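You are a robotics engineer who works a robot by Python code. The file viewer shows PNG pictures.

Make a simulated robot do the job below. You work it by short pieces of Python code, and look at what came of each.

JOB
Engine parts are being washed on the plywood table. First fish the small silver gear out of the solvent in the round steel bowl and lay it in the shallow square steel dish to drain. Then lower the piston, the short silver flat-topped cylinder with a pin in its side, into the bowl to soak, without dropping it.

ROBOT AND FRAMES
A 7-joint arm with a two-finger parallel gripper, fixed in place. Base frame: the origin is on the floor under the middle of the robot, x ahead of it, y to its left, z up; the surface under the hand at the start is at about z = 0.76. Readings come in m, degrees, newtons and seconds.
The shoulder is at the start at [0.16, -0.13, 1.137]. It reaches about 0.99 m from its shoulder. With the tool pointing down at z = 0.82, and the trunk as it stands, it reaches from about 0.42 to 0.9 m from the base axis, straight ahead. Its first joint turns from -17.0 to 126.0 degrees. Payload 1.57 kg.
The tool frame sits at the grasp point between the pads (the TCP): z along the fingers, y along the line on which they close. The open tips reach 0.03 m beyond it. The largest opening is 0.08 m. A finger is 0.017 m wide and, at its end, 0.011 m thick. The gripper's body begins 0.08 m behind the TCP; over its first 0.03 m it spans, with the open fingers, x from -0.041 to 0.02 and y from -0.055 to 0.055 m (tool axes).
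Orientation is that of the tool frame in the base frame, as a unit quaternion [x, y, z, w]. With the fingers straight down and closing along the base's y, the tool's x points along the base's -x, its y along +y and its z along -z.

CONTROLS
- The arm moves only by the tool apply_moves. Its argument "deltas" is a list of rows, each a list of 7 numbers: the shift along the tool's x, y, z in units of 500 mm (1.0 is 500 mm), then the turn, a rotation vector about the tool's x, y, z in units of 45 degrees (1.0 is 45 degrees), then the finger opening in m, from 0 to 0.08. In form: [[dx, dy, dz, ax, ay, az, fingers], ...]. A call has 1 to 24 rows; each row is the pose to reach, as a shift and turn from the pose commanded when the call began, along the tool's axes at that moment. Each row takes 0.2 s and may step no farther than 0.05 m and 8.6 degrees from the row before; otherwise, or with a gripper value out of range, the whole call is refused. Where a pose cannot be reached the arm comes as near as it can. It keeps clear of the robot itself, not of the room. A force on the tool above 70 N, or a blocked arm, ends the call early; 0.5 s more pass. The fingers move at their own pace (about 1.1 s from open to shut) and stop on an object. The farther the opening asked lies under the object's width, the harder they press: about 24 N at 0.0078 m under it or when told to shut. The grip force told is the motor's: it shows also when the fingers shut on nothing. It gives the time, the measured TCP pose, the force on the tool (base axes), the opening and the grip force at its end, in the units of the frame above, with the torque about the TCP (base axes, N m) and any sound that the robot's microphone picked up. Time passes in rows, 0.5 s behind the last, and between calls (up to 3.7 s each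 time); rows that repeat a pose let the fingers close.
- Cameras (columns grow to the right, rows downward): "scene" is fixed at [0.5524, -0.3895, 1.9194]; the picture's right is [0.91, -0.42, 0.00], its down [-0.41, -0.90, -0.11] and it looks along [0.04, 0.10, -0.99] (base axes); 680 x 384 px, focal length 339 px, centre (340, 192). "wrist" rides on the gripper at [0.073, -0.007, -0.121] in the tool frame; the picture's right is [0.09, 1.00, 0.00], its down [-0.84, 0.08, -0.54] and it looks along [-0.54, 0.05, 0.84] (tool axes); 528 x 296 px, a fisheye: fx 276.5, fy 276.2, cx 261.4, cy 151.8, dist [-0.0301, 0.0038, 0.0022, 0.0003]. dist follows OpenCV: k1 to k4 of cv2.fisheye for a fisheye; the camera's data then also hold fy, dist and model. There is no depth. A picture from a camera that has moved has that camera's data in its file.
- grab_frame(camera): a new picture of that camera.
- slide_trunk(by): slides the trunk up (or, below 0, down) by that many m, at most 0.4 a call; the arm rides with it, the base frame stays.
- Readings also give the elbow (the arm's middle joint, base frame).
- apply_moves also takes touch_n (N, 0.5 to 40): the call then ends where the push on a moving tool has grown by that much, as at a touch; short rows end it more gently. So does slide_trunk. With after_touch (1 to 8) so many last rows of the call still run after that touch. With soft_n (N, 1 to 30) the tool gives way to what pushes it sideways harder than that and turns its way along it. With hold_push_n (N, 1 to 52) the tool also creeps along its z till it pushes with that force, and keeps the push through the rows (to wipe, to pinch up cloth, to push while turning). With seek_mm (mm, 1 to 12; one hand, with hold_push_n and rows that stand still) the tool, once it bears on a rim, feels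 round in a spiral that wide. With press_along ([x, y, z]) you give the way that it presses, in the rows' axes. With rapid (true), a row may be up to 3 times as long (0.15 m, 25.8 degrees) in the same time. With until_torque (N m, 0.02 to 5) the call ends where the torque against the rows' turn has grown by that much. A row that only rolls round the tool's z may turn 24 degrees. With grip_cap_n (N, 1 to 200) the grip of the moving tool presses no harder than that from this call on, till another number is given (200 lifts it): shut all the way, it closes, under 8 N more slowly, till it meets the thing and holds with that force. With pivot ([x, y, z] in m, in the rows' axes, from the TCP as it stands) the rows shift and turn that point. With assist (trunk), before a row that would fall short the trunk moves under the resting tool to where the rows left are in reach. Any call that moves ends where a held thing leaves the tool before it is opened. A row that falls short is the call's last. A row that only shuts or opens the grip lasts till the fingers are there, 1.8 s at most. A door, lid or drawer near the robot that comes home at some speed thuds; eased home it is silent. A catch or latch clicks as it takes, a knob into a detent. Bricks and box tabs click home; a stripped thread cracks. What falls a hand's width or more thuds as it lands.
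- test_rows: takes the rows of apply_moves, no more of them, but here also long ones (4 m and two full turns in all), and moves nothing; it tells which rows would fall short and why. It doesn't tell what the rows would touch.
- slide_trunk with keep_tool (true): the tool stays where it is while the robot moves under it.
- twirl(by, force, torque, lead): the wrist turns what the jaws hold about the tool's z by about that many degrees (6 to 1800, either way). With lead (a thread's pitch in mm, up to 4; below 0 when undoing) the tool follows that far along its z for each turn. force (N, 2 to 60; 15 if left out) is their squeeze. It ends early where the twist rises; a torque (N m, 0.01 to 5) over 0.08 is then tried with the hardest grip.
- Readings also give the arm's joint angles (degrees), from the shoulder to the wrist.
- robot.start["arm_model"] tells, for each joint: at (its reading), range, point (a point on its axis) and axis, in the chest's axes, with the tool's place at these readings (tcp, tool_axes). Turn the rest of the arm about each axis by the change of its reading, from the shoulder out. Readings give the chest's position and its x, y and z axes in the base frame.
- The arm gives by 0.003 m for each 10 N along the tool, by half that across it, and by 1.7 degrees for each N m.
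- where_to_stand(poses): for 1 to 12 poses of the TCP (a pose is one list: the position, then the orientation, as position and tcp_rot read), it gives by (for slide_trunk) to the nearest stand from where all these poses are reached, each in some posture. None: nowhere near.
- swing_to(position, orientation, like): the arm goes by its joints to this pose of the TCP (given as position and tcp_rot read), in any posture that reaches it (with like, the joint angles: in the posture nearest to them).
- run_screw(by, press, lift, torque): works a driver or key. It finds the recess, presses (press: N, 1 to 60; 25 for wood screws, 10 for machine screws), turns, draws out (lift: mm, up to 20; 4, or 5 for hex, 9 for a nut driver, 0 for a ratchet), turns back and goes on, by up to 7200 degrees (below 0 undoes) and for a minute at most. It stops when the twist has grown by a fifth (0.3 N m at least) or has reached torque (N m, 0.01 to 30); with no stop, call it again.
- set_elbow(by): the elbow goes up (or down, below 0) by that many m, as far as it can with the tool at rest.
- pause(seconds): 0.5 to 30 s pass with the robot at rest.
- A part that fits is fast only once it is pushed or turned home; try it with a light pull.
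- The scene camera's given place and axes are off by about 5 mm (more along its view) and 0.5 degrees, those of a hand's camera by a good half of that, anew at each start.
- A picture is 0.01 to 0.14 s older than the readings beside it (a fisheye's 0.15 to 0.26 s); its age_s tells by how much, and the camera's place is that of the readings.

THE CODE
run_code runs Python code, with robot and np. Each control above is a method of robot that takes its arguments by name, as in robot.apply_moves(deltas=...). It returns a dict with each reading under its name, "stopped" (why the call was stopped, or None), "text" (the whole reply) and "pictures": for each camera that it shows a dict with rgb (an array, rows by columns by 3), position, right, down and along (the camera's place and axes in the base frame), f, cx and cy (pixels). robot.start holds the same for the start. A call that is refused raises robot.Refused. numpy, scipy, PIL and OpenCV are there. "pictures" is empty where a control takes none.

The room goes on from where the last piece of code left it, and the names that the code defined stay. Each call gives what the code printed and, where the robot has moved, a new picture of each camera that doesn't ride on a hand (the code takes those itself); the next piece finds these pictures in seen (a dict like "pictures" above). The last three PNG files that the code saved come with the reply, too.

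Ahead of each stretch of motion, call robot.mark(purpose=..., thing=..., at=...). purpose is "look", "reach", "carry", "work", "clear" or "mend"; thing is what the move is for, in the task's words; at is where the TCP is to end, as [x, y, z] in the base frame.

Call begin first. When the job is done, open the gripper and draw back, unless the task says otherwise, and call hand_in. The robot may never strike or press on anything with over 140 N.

Request:
begin()

```text
The code runs in /workdir/runs/start0.
t: 0.0
position: [0.7101, -0.0353, 1.1007]
tcp_rot: [0.0, 1.0, 0.0, 0.001]
ft_force: [0.3, 0.4, -0.4]
wrist_torque: [-0.02, -0.01, -0.01]
finger_gap: 0.0801
gripper_force: 0.1
joint angles: [-13.2, 28.8, -4.8, 91.3, 2.6, 60.0, 7.7]
elbow: [0.382, -0.0809, 1.4679]
trunk travel left (down, up): [-0.712, 0.078]
chest position: [0.1602, 0.0013, 1.1365]
chest axes: [[1.0, 0.0002, -0.0006], [-0.0002, 1.0, -0.0003], [0.0006, 0.0003, 1.0]]
at 0 s; pictures: scene
```

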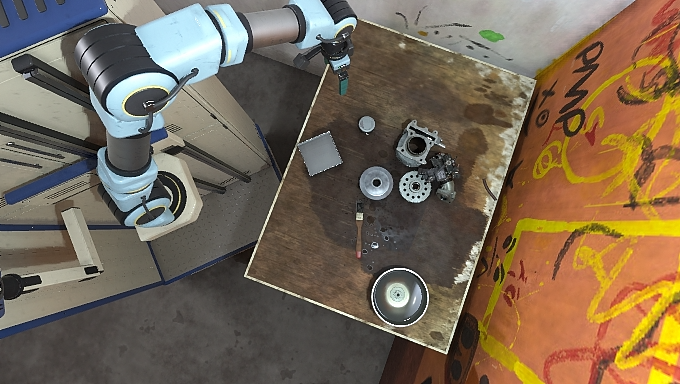

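```python
from PIL import Image
import cv2
print(robot.start.keys())
print(robot.start['arm_model'])
s=robot.grab_frame(camera='scene')['pictures']['scene']
w=robot.grab_frame(camera='wrist')['pictures']['wrist']
print({k:v for k,v in s.items() if k!='rgb'})
print({k:v for k,v in w.items() if k!='rgb'})
def crop(p,box,sc,name):
    im=Image.fromarray(p['rgb'] if isinstance(p,dict) else p).crop(box)
    im.resize((im.width*sc,im.height*sc),Image.BICUBIC).save(name)
crop(s,(280,90,480,230),6,'a.png')
crop(s,(340,240,460,350),8,'b.png')
crop(w,(0,0,528,296),2,'c.png')
```

```text
dict_keys(['stopped', 'text', 't', 'position', 'tcp_rot', 'ft_force', 'wrist_torque', 'finger_gap', 'gripper_force', 'joint angles', 'elbow', 'trunk travel left (down, up)', 'chest position', 'chest axes', 'pictures', 'arm_model'])
{'at': [-13.17, 28.8, -4.75, 91.27, 2.62, 60.04, 7.7], 'range': [[-15.0, 124.0], [-18.0, 155.0], [-147.0, 147.0], [2.0, 147.0], [-164.0, 164.0], [-115.0, 115.0], [-172.0, 172.0]], 'point': [[-0.0006, -0.1303, -0.0996], [-0.0006, -0.1303, 0.0004], [0.056, -0.1171, 0.1064], [0.2221, -0.0816, 0.3348], [0.3393, -0.064, 0.3116], [0.5479, -0.0358, 0.1904], [0.5479, -0.0358, 0.1204]], 'axis': [[0.0006, 0.0003, -1.0], [-0.2278, 0.9737, 0.0002], [0.4686, 0.1095, 0.8766], [-0.1563, 0.9869, -0.0397], [0.8588, 0.1159, -0.499], [-0.1338, 0.991, -0.0001], [0.0006, 0.0, -1.0]], 'slides': [False, False, False, False, False, False, False], 'tcp': [0.548, -0.0358, -0.0346], 'tool_axes': [[-1.0, 0.0001, -0.0006], [0.0001, 1.0, 0.0], [0.0006, 0.0, -1.0]]}
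{'position': array([ 0.5524, -0.3895,  1.9194]), 'right': array([ 0.9094, -0.4159,  0.    ]), 'down': array([-0.4136, -0.9042, -0.1063]), 'along': array([ 0.0442,  0.0967, -0.9943]), 'f': 338.7, 'cx': 340.0, 'cy': 192.0, 'age_s': 0.113}
{'position': array([ 0.6342, -0.0428,  1.224 ]), 'right': array([-9.180e-02,  9.957e-01, -4.000e-04]), 'down': array([0.8373, 0.0774, 0.5413]), 'along': array([ 0.539 ,  0.0494, -0.8408]), 'f': 276.5, 'cx': 261.4, 'cy': 151.8, 'fy': 276.2, 'dist': array([-0.0301,  0.0038,  0.0022,  0.0003]), 'model': 'fisheye', 'age_s': 0.213}
at 0 s; pictures: a.png, b.png, c.png
```

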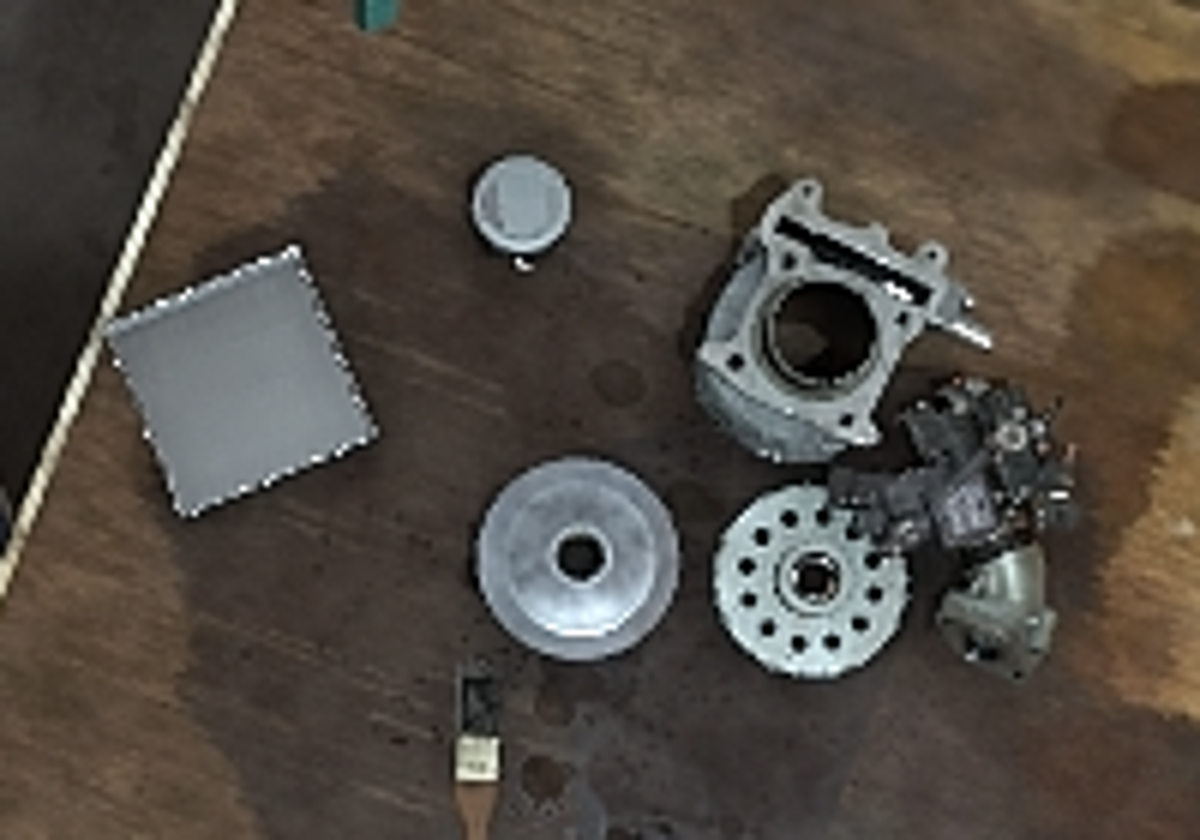

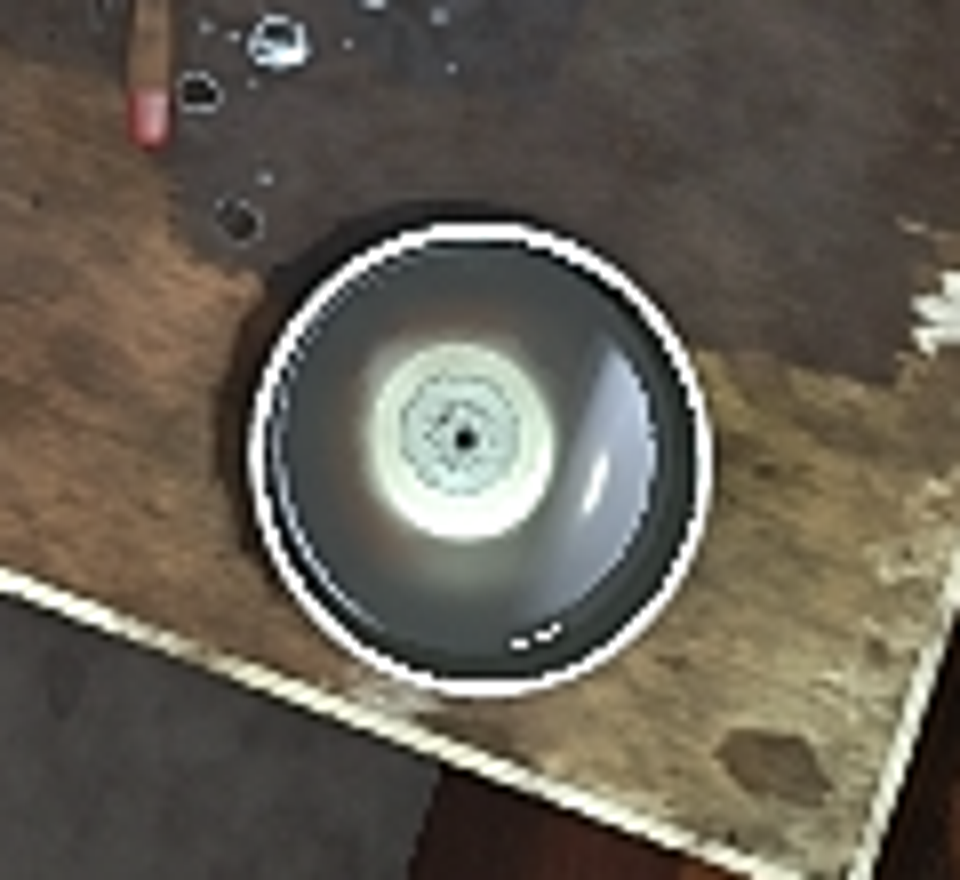

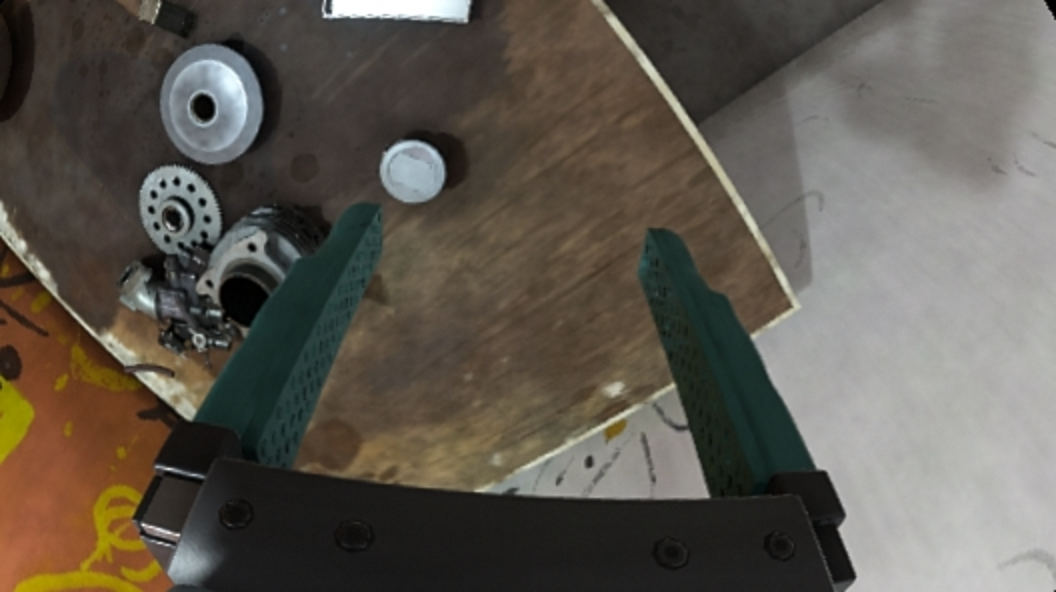

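```python
from scipy.spatial.transform import Rotation as Rot, Slerp
np.set_printoptions(precision=4,suppress=True)
def ray(p,u,v):
    if p.get('model')=='fisheye':
        K=np.array([[p['f'],0,p['cx']],[0,p['fy'],p['cy']],[0,0,1.]])
        x,y=cv2.fisheye.undistortPoints(np.array([[[u,v]]],float),K,np.array(p['dist'],float))[0,0]
    else:
        x,y=(u-p['cx'])/p['f'],(v-p['cy'])/p['f']
    d=x*np.array(p['right'])+y*np.array(p['down'])+np.array(p['along'])
    return d/np.linalg.norm(d)
def onz(p,u,v,z):
    d=ray(p,u,v);o=np.array(p['position']);return o+d*(z-o[2])/d[2]
def proj(p,P):
    P=np.atleast_2d(P)-np.array(p['position'])
    c=np.stack([P@p['right'],P@p['down'],P@p['along']],1)
    if p.get('model')=='fisheye':
        r=np.hypot(c[:,0],c[:,1]);th=np.arctan2(r,c[:,2]);k=p['dist']
        td=th*(1+k[0]*th**2+k[1]*th**4+k[2]*th**6+k[3]*th**8)
        return np.stack([p['cx']+p['f']*td*c[:,0]/r,p['cy']+p['fy']*td*c[:,1]/r],1)
    return np.stack([p['cx']+p['f']*c[:,0]/c[:,2],p['cy']+p['f']*c[:,1]/c[:,2]],1)
def tri(obs):
    A=np.zeros((3,3));b=np.zeros(3)
    for p,u,v in obs:
        d=ray(p,u,v);M=np.eye(3)-np.outer(d,d);A+=M;b+=M@p['position']
    X=np.linalg.solve(A,b)
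    return X,[proj(p,X)[0]-[u,v] for p,u,v in obs]
s0,w0=s,w
A=lambda x,y:(280+x/6-.5,90+y/6-.5)
B=lambda x,y:(340+x/8-.5,240+y/8-.5)
C=lambda x,y:(x/2-.5,y/2-.5)
print('piston',tri([(s,*A(522,203)),(w,*C(413,172))]))
print('pulley',tri([(s,*A(580,557)),(w,*C(202,107))]))
print('biggear',tri([(s,*A(815,577)),(w,*C(172,216))]))
print('corner',tri([(s,535,80),(w,*C(799,307))]))
for z in (.76,.78,.8):
    print(z,'gear',onz(s,*B(462,434),z),np.linalg.norm(onz(s,*B(400,434),z)-onz(s,*B(522,434),z)))
    print('piston',onz(s,*A(522,203),z),np.linalg.norm(onz(s,*A(472,203),z)-onz(s,*A(572,203),z)),'pin',onz(s,*A(524,264),z))
    print('dish',[onz(s,*A(*q),z) for q in [(106,328),(295,247),(378,433),(184,518)]])
for z in (.8,.82,.84):
    print(z,'rim',onz(s,*B(481,459),z),np.linalg.norm(onz(s,*B(250,459),z)-onz(s,*B(712,459),z)))
print([onz(s,*q,.76) for q in [(246,276),(447,353),(535,80)]])
```

```text
piston (array([ 0.7744, -0.1134,  0.8337]), [array([-0.073 ,  0.0641]), array([0.0709, 0.2002])])
pulley (array([ 0.7238, -0.3026,  0.8176]), [array([ 0.3077, -0.1954]), array([-0.0375, -0.7024])])
biggear (array([ 0.8372, -0.3662,  0.8006]), [array([-0.427 ,  0.3401]), array([0.2282, 0.8778])])
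corner (array([ 0.4001, -0.4284,  1.8932]), [array([-2856.9097,  2307.9684]), array([-1798.8398,   622.6201])])
0.76 gear [ 0.6356 -0.6666  0.76  ] 0.05086715884402237
piston [ 0.7898 -0.0945  0.76  ] 0.058649172904701764 pin [ 0.7754 -0.1282  0.76  ]
dish [array([ 0.5377, -0.0616,  0.76  ]), array([ 0.6578, -0.0633,  0.76  ]), array([ 0.6559, -0.1839,  0.76  ]), array([ 0.5335, -0.1826,  0.76  ])]
0.78 gear [ 0.6342 -0.6618  0.78  ] 0.04998968499817078
piston [ 0.7857 -0.0996  0.78  ] 0.05763745696706686 pin [ 0.7715 -0.1327  0.78  ]
dish [array([ 0.538 , -0.0672,  0.78  ]), array([ 0.656 , -0.0689,  0.78  ]), array([ 0.6542, -0.1875,  0.78  ]), array([ 0.5338, -0.1862,  0.78  ])]
0.8 gear [ 0.6328 -0.657   0.8   ] 0.049112211152318945
piston [ 0.7816 -0.1047  0.8   ] 0.05662574102943165 pin [ 0.7677 -0.1372  0.8   ]
dish [array([ 0.5382, -0.0729,  0.8   ]), array([ 0.6542, -0.0745,  0.8   ]), array([ 0.6524, -0.191 ,  0.8   ]), array([ 0.5341, -0.1898,  0.8   ])]
0.8 rim [ 0.6355 -0.669   0.8   ] 0.18580473416854465
0.82 rim [ 0.634 -0.664  0.82 ] 0.18248501406547973
0.84 rim [ 0.6325 -0.659   0.84  ] 0.17916529396241482
[array([ 0.1994, -0.4033,  0.76  ]), array([ 0.7021, -0.9049,  0.76  ]), array([ 1.404 , -0.2006,  0.76  ])]
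at 0 s; pictures: none, as the robot has not moved
```

```python
R0=Rot.from_quat([0,1,0,0])
def RY(yaw): return Rot.from_euler('z',yaw,degrees=True)*R0
st=dict(p=np.array(robot.start['position'],float),R=Rot.from_quat(robot.start['tcp_rot']),g=0.08)
def rows_of(poses):
    out=[]
    for p,R,g in poses:
        d=st['R'].inv().apply(np.array(p)-st['p'])/0.5
        a=(st['R'].inv()*R).as_rotvec(degrees=True)/45
        out.append([*map(float,d),*map(float,a),float(g)])
    return out
def path(pts,R=None,g=None,vmax=0.042,acc=0.016,rnd=0.04,rspan=(0,1),gspan=(0,1),n=None):
    P=[st['p']]+[np.array(q,float) for q in pts]
    D=[P[0]]
    for i in range(1,len(P)-1):
        a,b,c=P[i-1],P[i],P[i+1]
        la,lc=np.linalg.norm(a-b),np.linalg.norm(c-b)
        ra=min(rnd,la*(0.9 if i==1 else .5));rc=min(rnd,lc*(0.9 if i==len(P)-2 else .5))
        a2=b+(a-b)/la*ra;c2=b+(c-b)/lc*rc
        for t in np.linspace(0,1,15): D.append((1-t)**2*a2+2*t*(1-t)*b+t*t*c2)
    D.append(P[-1]);D=np.array(D)
    S=np.r_[0,np.cumsum(np.linalg.norm(np.diff(D,axis=0),axis=1))];L=S[-1]
    R=st['R'] if R is None else R; g=st['g'] if g is None else g
    sl=Slerp([0,1],Rot.concatenate([st['R'],R]))
    ang=np.degrees((st['R'].inv()*R).magnitude())
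    k=n or 1
    while True:
        v=np.array([min(vmax,acc*(i+1),acc*(k-i)) for i in range(k)])
        if v.sum()>=L and ang/(k*(rspan[1]-rspan[0]))<=8: break
        k+=1
    ss=np.cumsum(v)/v.sum()*L
    out=[]
    for i,x in enumerate(ss):
        t=(i+1)/k
        fr=np.clip((t-rspan[0])/(rspan[1]-rspan[0]),0,1);fg=np.clip((t-gspan[0])/(gspan[1]-gspan[0]),0,1)
        out.append((np.array([np.interp(x,S,D[:,j]) for j in range(3)]),sl(fr),g if fg>0 else st['g']))
    return out
def go(poses,**kw):
    r=robot.apply_moves(deltas=rows_of(poses),**kw)
    if r['stopped']:
        st.update(p=np.array(r['position'],float),R=Rot.from_quat(r['tcp_rot']),g=poses[-1][2])
    else:
        st.update(p=np.array(poses[-1][0],float),R=poses[-1][1],g=poses[-1][2])
    print(r['text']);print('cmd',st['p'])
    return r
def wr(): return robot.grab_frame(camera='wrist')['pictures']['wrist']
def sc(): return robot.grab_frame(camera='scene')['pictures']['scene']
print(robot.test_rows(deltas=rows_of([([0.665,-0.41,1.0],RY(0),.08),([0.635,-0.665,0.93],RY(0),.07),([0.635,-0.665,0.79],RY(0),.07),([0.635,-0.665,0.92],RY(0),.07),([0.595,-0.127,0.9],RY(0),.07),([0.595,-0.127,0.79],RY(0),.07),([0.78,-0.11,0.9],RY(70),.07),([0.78,-0.11,0.81],RY(70),.07)]))['text'])
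```

```text
every row is in reach
at 0 s; pictures: scene
```

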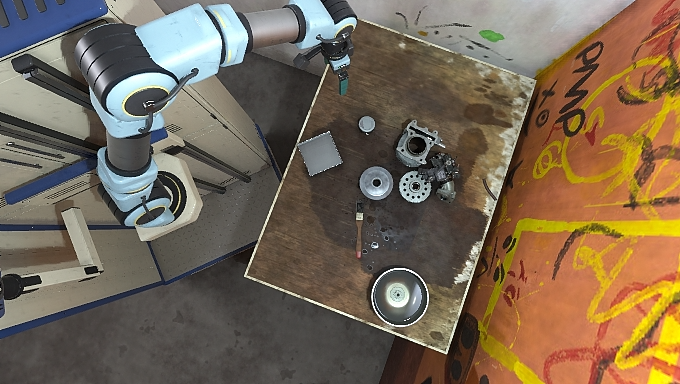

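```python
robot.mark(purpose='reach',thing='small silver gear',at=[0.635,-0.665,0.797])
r=go(path([[0.662,-0.44,1.0]],R=RY(0),vmax=0.046,acc=0.02))
w1=wr()
r=go(path([[0.635,-0.665,0.94]],vmax=0.046,acc=0.02))
w2=wr()
crop(w1,(0,0,528,296),3,'a.png');crop(w2,(0,0,528,296),3,'b.png')
```

```text
t: 3.3
position: [0.6594, -0.4399, 1.0019]
tcp_rot: [0.0, 1.0, 0.0, 0.001]
ft_force: [-0.2, -0.3, 0.6]
wrist_torque: [0.02, 0.01, 0.01]
finger_gap: 0.0801
gripper_force: 0.1
joint angles: [31.9, 39.4, 0.1, 89.9, -0.1, 50.7, -31.8]
elbow: [0.4026, -0.2795, 1.4237]
joints allow a turn about the tool's z of: [240.0, -180.0]
trunk travel left (down, up): [-0.712, 0.078]
chest position: [0.161, 0.0006, 1.1375]
chest axes: [[1.0, -0.0001, -0.0005], [0.0001, 1.0, 0.0002], [0.0005, -0.0002, 1.0]]
cmd [ 0.662 -0.44   1.   ]
t: 5.1
position: [0.6341, -0.6633, 0.9412]
tcp_rot: [0.0, 1.0, 0.001, 0.0]
ft_force: [0.1, 0.0, -0.2]
wrist_torque: [0.0, -0.01, 0.02]
finger_gap: 0.0801
gripper_force: 0.0
joint angles: [48.6, 62.4, 0.6, 53.5, -0.6, 64.2, -48.1]
elbow: [0.4077, -0.4123, 1.2907]
joints allow a turn about the tool's z of: [240.0, -140.0]
trunk travel left (down, up): [-0.712, 0.078]
chest position: [0.161, 0.0002, 1.1375]
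chest axes: [[1.0, 0.0001, -0.0006], [-0.0001, 1.0, 0.0006], [0.0006, -0.0006, 1.0]]
cmd [ 0.635 -0.665  0.94 ]
at 5 s; pictures: scene, a.png, b.png
```

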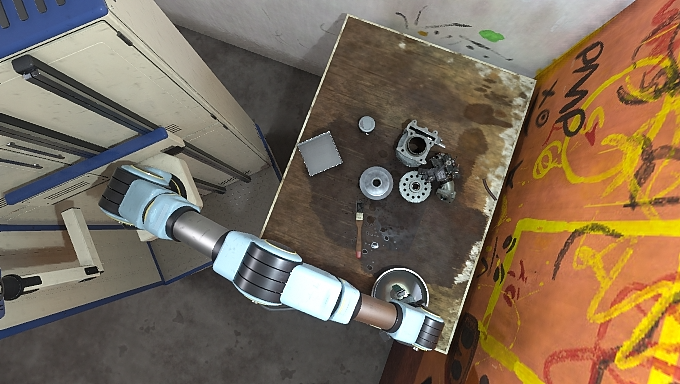

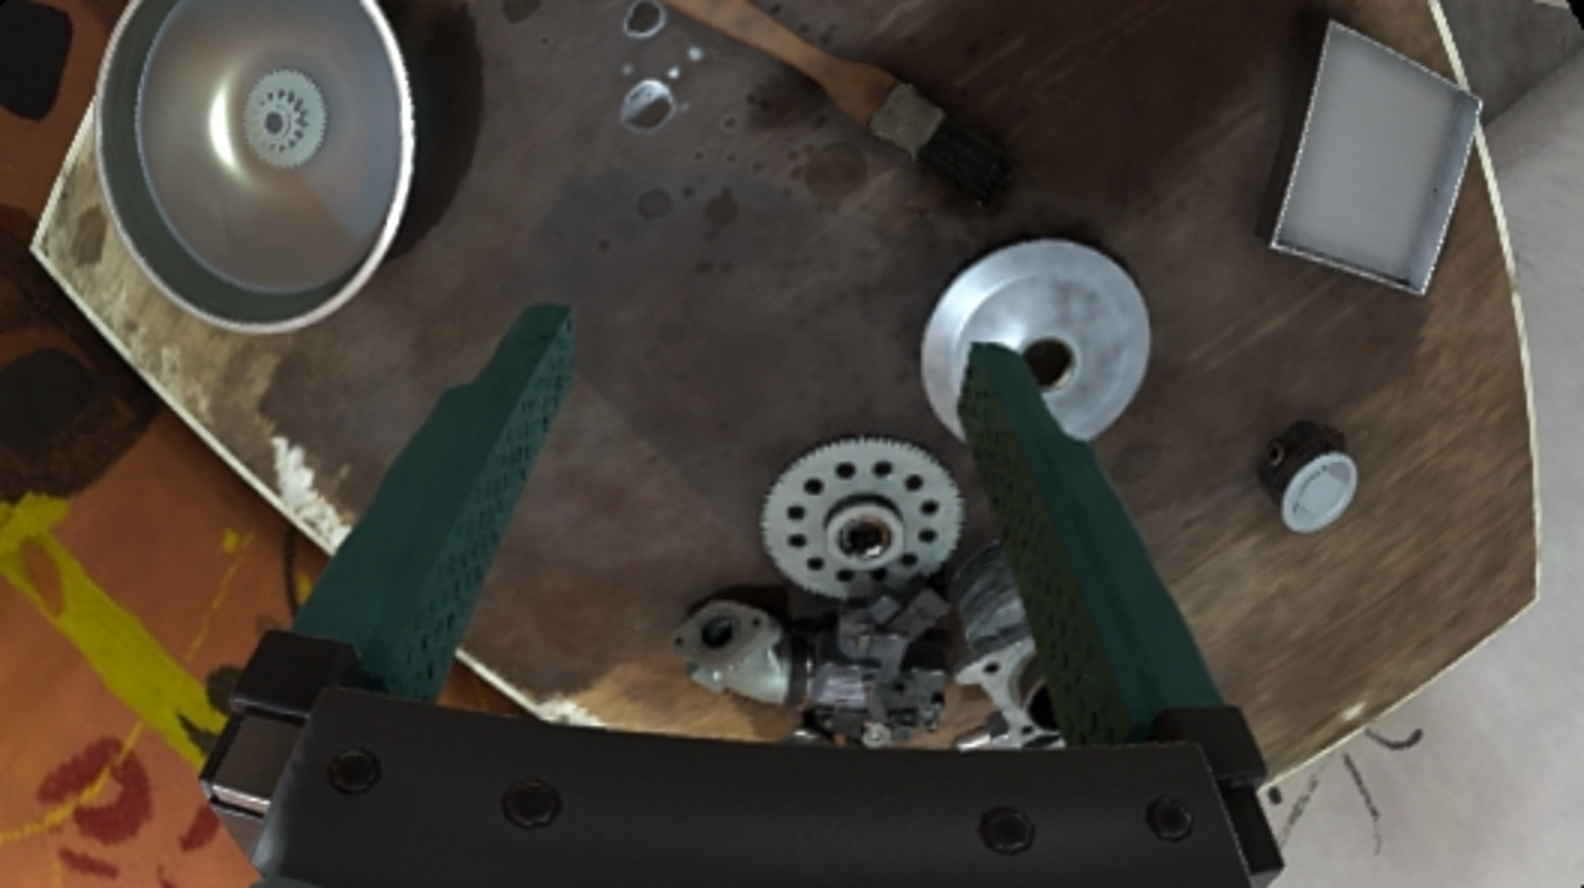

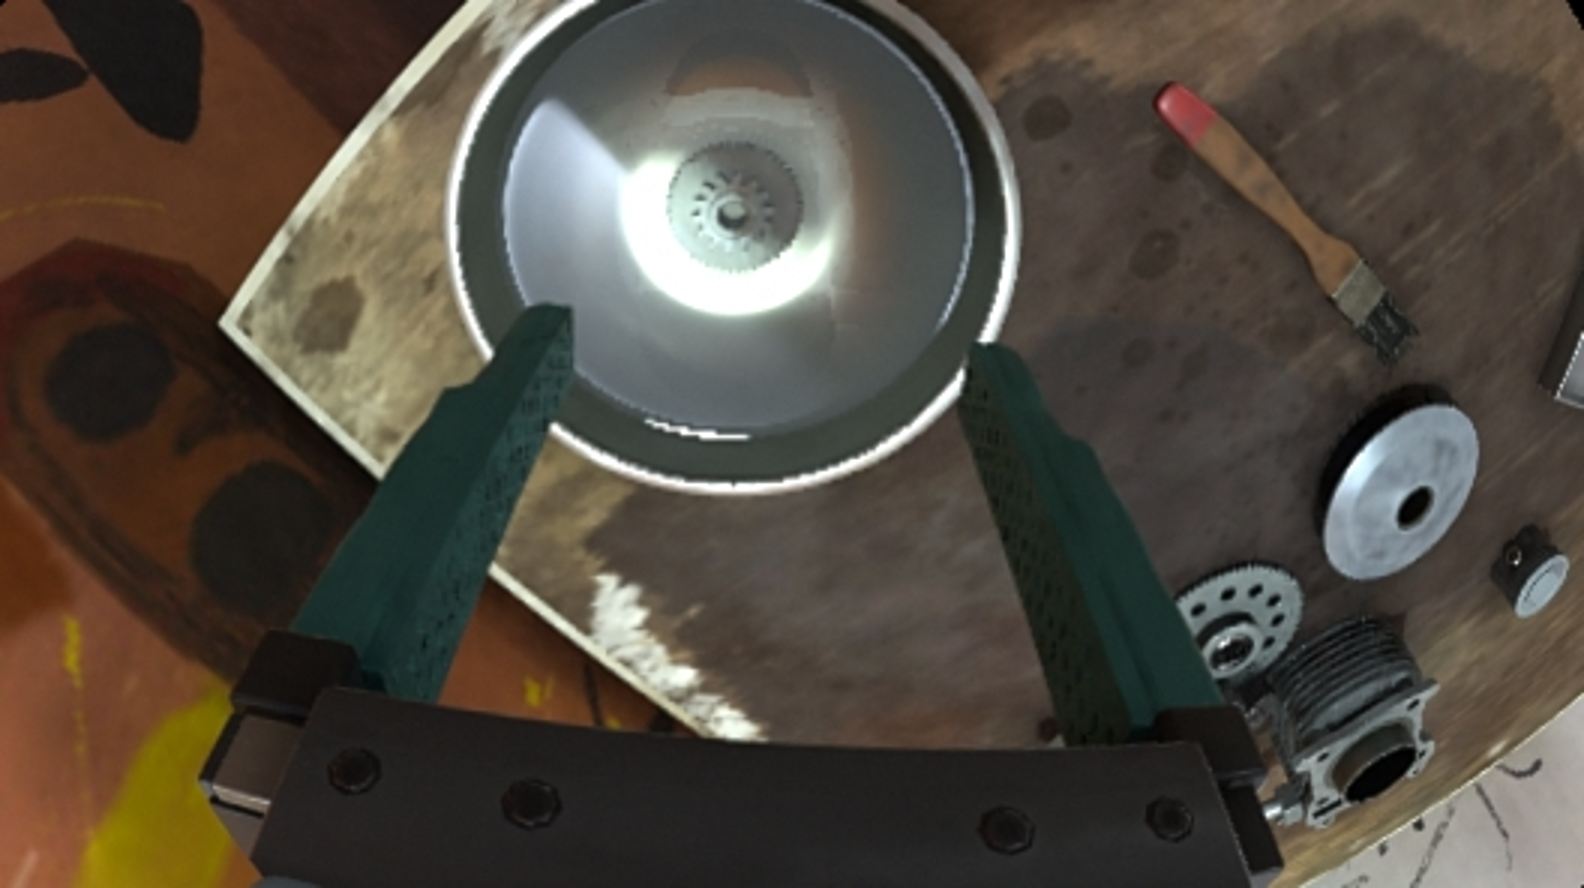

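```python
ws=[wr() for _ in range(4)]
w2=dict(ws[-1]);w2['rgb']=np.mean([x['rgb'] for x in ws],0).astype(np.uint8)
print(w1['position'],w2['position'])
crop(w1,(65,10,125,70),16,'a.png');crop(w2,(210,35,280,105),14,'b.png')
g=lambda p:(255*(p['rgb']/255.)**0.55).astype(np.uint8)
a=Image.fromarray(g(w1)).crop((410,130,465,185)).resize((770,770),Image.BICUBIC)
b=Image.fromarray(g(w2)).crop((473,162,528,217)).resize((770,770),Image.BICUBIC)
Image.fromarray(np.hstack([a,b])).save('c.png')
```

```text
[ 0.5843 -0.4459  1.1229] [ 0.5597 -0.6713  1.0637]
at 5 s; pictures: a.png, b.png, c.png
```

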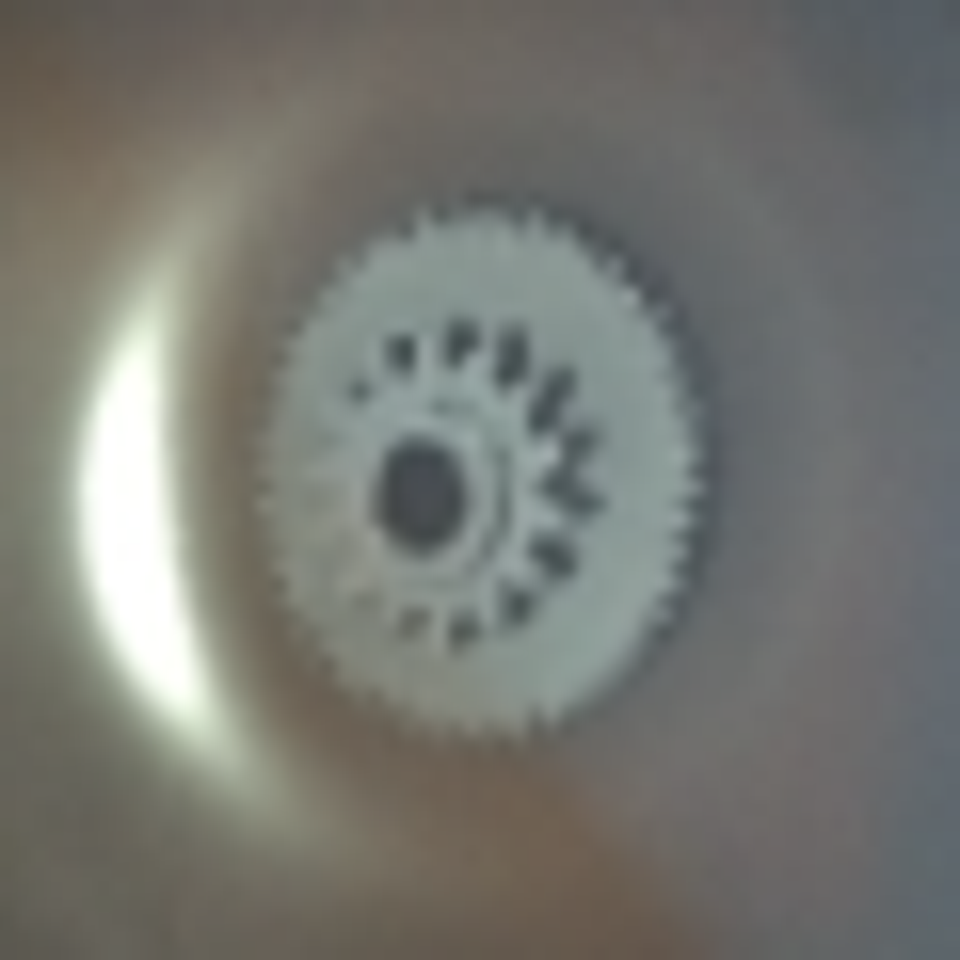

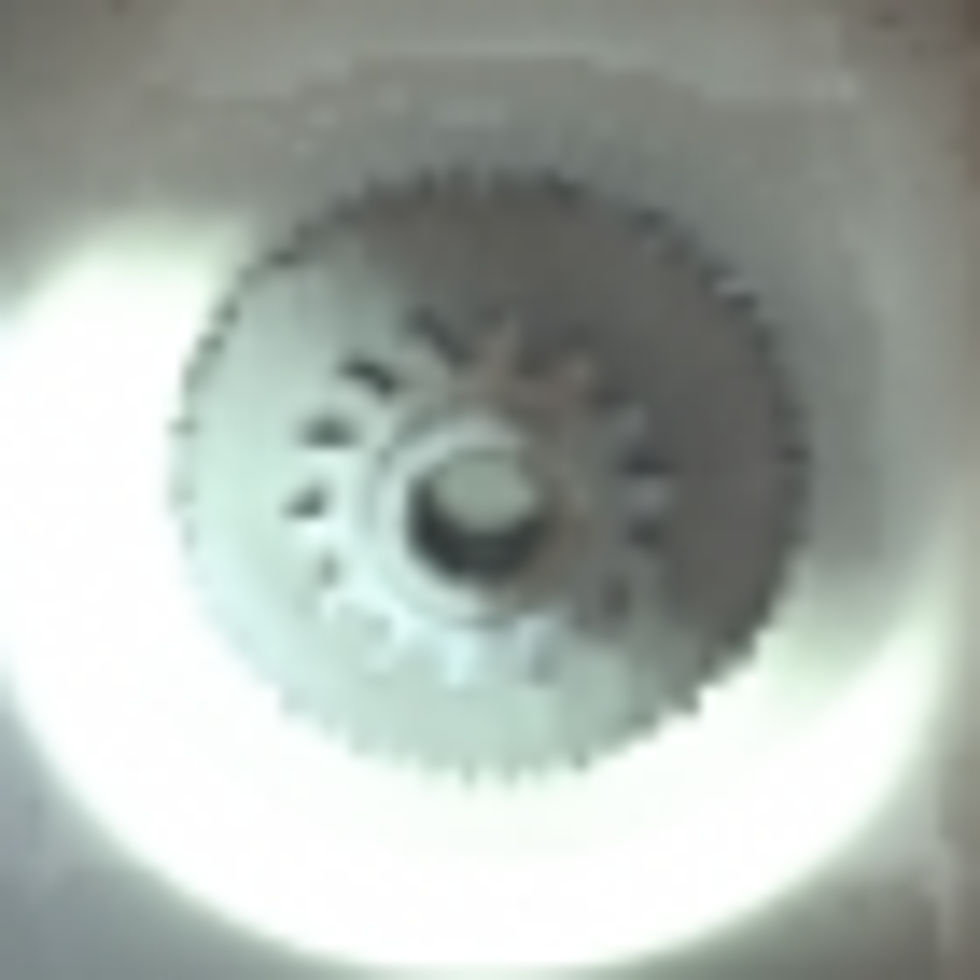

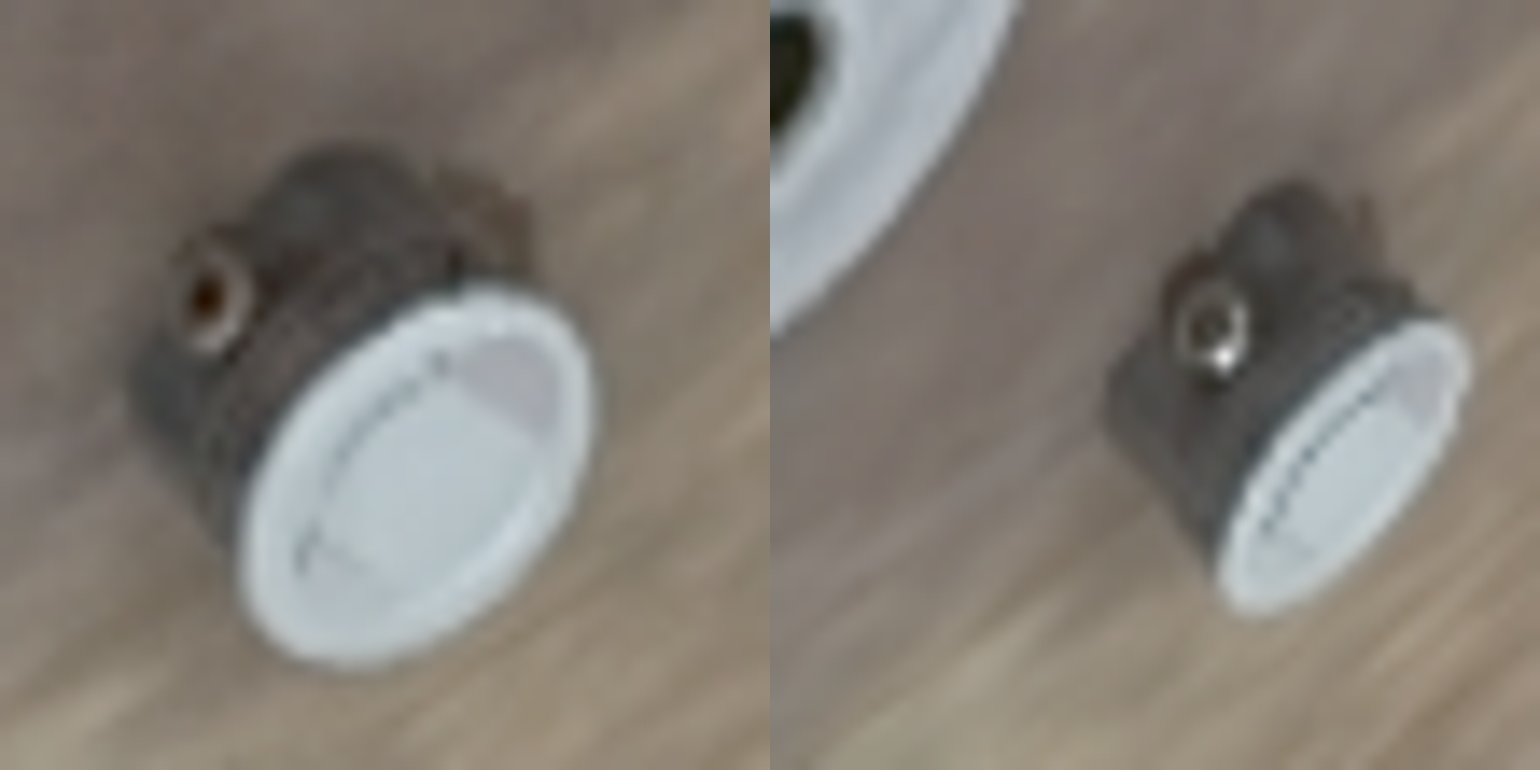

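```python
from scipy.optimize import least_squares
T=lambda x,y:(x/3-.5,y/3-.5)
Z=lambda x0,y0,k,x,y:(x0+x/k-.5,y0+y/k-.5)
cams=dict(s=s0,w0=w0,w1=w1,w2=w2)
obs={
'cornerA':dict(s=(447,353),w1=T(31,247),w2=T(219,322)),
'cornerB':dict(s=(347.5,13.5),w0=C(799,307),w1=T(1539,600)),
'piston':dict(s=A(522,203),w0=C(413,172),w1=Z(410,130,14,418,476),w2=Z(473,162,14,575,466)),
'pin':dict(w1=Z(410,130,14,208,298),w2=Z(473,162,14,441,326)),
'pulley':dict(s=A(580,557),w0=C(202,107),w1=T(1048,364),w2=T(1415,507)),
'big':dict(s=A(815,577),w0=C(172,216),w1=T(864,540),w2=T(1233,655)),
'd1':dict(s=A(184,518),w1=T(1331,20)),
'd2':dict(s=A(106,328),w1=T(1482,102)),
'd3':dict(s=A(295,247),w1=T(1423,293),w0=C(469,21)),
'd4':dict(s=A(378,433),w1=T(1271,245),w0=C(324,17),w2=T(1555,398)),
'hole':dict(s=B(464,438),w1=Z(65,10,16,421,496),w2=Z(210,35,14,478,517)),
'pinion':dict(w1=Z(65,10,16,440,490),w2=Z(210,35,14,481,503)),
'disc':dict(s=B(461,433),w1=Z(65,10,16,483,472),w2=Z(210,35,14,488,480)),
'spot':dict(w1=T(88,235),w2=T(330,316),s=B(772,767)),
'spot2':dict(w1=T(836,171),w2=T(1155,254)),
'spot3':dict(w1=T(654,204),w2=T(1138,352)),
'spot4':dict(s=A(618,382),w0=C(304,167),w1=T(1135,459)),
}
def adj(p,x):
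    M=np.stack([p['right'],p['down'],p['along']],1)
    M2=M@Rot.from_rotvec(x[:3]).as_matrix()
    q=dict(p);q.update(right=M2[:,0],down=M2[:,1],along=M2[:,2],position=np.array(p['position'])+M@x[3:6]);return q
def solve():
    names=list(obs)
    X0=[tri([(cams[c],*uv) for c,uv in obs[n].items()])[0] for n in names]
    def res(x):
        cs={k:adj(p,x[:6] if k[0]=='s' else x[6:12]) for k,p in cams.items()}
        r=[x[:3]/np.radians(.5),x[3:6]/.006,x[6:9]/np.radians(.3),x[9:12]/.003]
        for i,n in enumerate(names):
            for c,uv in obs[n].items(): r.append((proj(cs[c],x[12+3*i:15+3*i])[0]-uv)/0.5)
        return np.concatenate(r)
    o=least_squares(res,np.r_[np.zeros(12),np.ravel(X0)],loss='soft_l1',x_scale=0.01)
    print(np.degrees(o.x[:3]),o.x[3:6],np.degrees(o.x[6:9]),o.x[9:12],np.sqrt(np.mean(o.fun**2)))
    for i,n in enumerate(names): print(n,o.x[12+3*i:15+3*i],X0[i])
    return o.x
xs=solve()
W=lambda p:adj(p,xs[6:12])
S=lambda p:adj(p,xs[:6])
tcp=np.array(r['position'])
for nm,p in (('raw',w2),('adj',W(w2))):
    print(nm,[ (proj(p,tcp+[dx,dy,-.03])[0]+.5)*3 for dy in(-.04,.04) for dx in (-.0085,.0085)])
crop(w2,(150,85,370,165),7,'a.png')
```

```text
[-0.7557  0.4121 -0.3635] [ 0.     -0.0094 -0.0054] [-0.0937  1.0874 -0.009 ] [-0.001  -0.0013  0.0007] 1.4544719126912882
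cornerA [ 0.714  -0.9365  0.7335] [ 0.6977 -0.9041  0.7746]
cornerB [0.8966 0.288  0.7753] [0.9079 0.2985 0.757 ]
piston [ 0.7863 -0.1121  0.7983] [ 0.7894 -0.1142  0.7918]
pin [ 0.7802 -0.134   0.7709] [ 0.7882 -0.1351  0.7609]
pulley [ 0.7321 -0.3075  0.7935] [ 0.7316 -0.3114  0.7929]
big [ 0.853  -0.3726  0.7771] [ 0.8487 -0.378   0.7796]
d1 [ 0.5389 -0.196   0.7858] [ 0.5362 -0.1816  0.7571]
d2 [ 0.5428 -0.0779  0.7864] [ 0.5415 -0.0618  0.7626]
d3 [ 0.6602 -0.0767  0.7823] [ 0.6604 -0.0779  0.7798]
d4 [ 0.6587 -0.1954  0.7776] [ 0.6597 -0.1972  0.7741]
hole [ 0.6434 -0.6773  0.7725] [ 0.6382 -0.6732  0.7857]
pinion [ 0.6434 -0.6773  0.7691] [ 0.642  -0.6815  0.7757]
disc [ 0.6434 -0.677   0.7619] [ 0.6384 -0.6733  0.7748]
spot [ 0.707  -0.8634  0.7389] [ 0.6922 -0.8405  0.775 ]
spot2 [ 0.6984 -0.3913  0.556 ] [ 0.7051 -0.3983  0.5486]
spot3 [ 0.6904 -0.4918  0.746 ] [ 0.6916 -0.4981  0.7462]
spot4 [ 0.7991 -0.222   0.76  ] [ 0.7964 -0.2255  0.7653]
raw [array([594.854 , 310.4902]), array([595.9706, 384.4691]), array([985.3692, 343.0469]), array([969.5036, 413.978 ])]
adj [array([583.3666, 314.6482]), array([584.2592, 388.9293]), array([975.6468, 347.8894]), array([959.2893, 418.7284])]
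at 5 s; pictures: a.png
```

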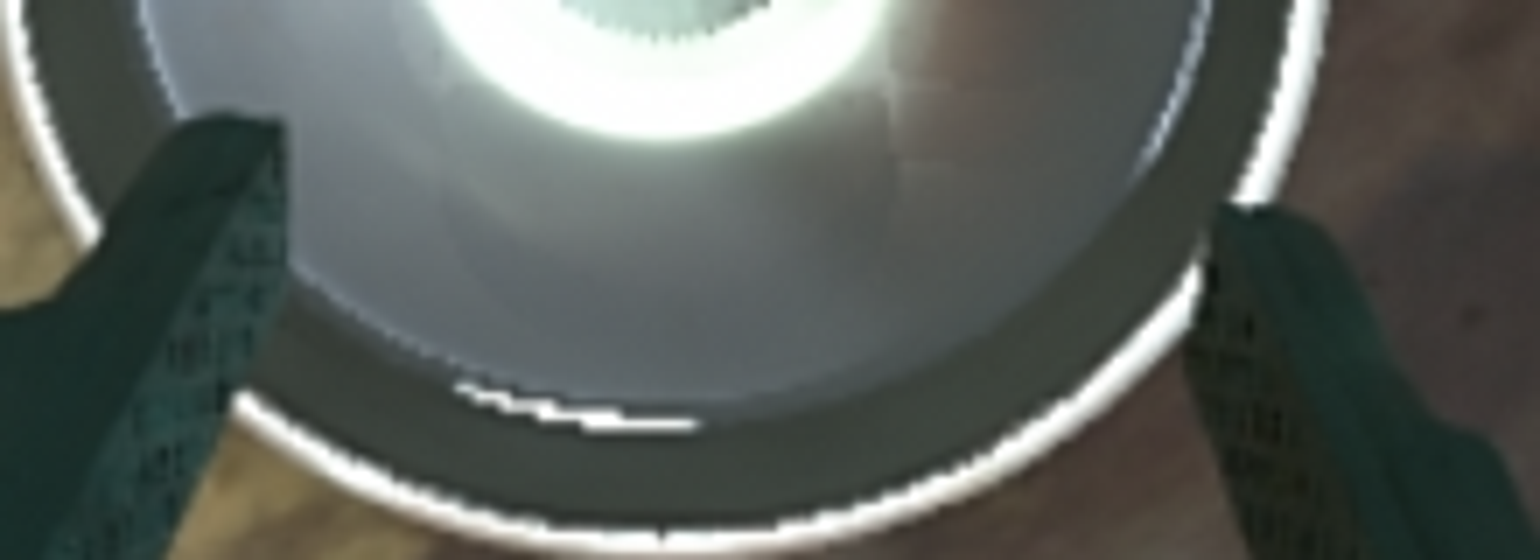

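```python
ss=[sc() for _ in range(4)]
s1=dict(ss[-1]);s1['rgb']=np.mean([x['rgb'] for x in ss],0).astype(np.uint8)
obs.pop('spot2')
xs=solve()
res_=0.002
gx=np.arange(0.35,1.3,res_);gy=np.arange(-1.0,0.35,res_)
GX,GY=np.meshgrid(gx,gy,indexing='ij')
def ortho(p,z=0.76):
    uv=proj(p,np.stack([GX.ravel(),GY.ravel(),np.full(GX.size,z)],1)).reshape(*GX.shape,2).astype(np.float32)
    return cv2.remap(p['rgb'],uv[...,0],uv[...,1],cv2.INTER_CUBIC)
O=dict(s=ortho(S(s0)),w0=ortho(W(w0)),w1=ortho(W(w1)),w2=ortho(W(w2)))
Image.fromarray(np.vstack([np.hstack([O['s'],O['w0']]),np.hstack([O['w1'],O['w2']])])).save('a.png')
```

```text
[-0.7588  0.4077 -0.3855] [-0.     -0.0097 -0.0055] [-0.0973  1.1324 -0.0154] [-0.0011 -0.0013  0.0007] 1.0446783870142338
cornerA [ 0.7144 -0.9365  0.7329] [ 0.6977 -0.9041  0.7746]
cornerB [0.8962 0.2881 0.7758] [0.9079 0.2985 0.757 ]
piston [ 0.7862 -0.1118  0.7984] [ 0.7894 -0.1142  0.7918]
pin [ 0.7799 -0.1339  0.7714] [ 0.7882 -0.1351  0.7609]
pulley [ 0.7322 -0.3072  0.7933] [ 0.7316 -0.3114  0.7929]
big [ 0.8531 -0.3722  0.7769] [ 0.8487 -0.378   0.7796]
d1 [ 0.5388 -0.1957  0.7857] [ 0.5362 -0.1816  0.7571]
d2 [ 0.5426 -0.0776  0.7865] [ 0.5415 -0.0618  0.7626]
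d3 [ 0.6601 -0.0765  0.7825] [ 0.6604 -0.0779  0.7798]
d4 [ 0.6586 -0.1951  0.7777] [ 0.6597 -0.1972  0.7741]
hole [ 0.6435 -0.6771  0.7723] [ 0.6382 -0.6732  0.7857]
pinion [ 0.6435 -0.6771  0.7689] [ 0.642  -0.6815  0.7757]
disc [ 0.6435 -0.6768  0.7616] [ 0.6384 -0.6733  0.7748]
spot [ 0.7072 -0.8634  0.7384] [ 0.6922 -0.8405  0.775 ]
spot3 [ 0.6904 -0.4915  0.746 ] [ 0.6916 -0.4981  0.7462]
spot4 [ 0.7991 -0.2217  0.7599] [ 0.7964 -0.2255  0.7653]
at 5 s; pictures: a.png
```

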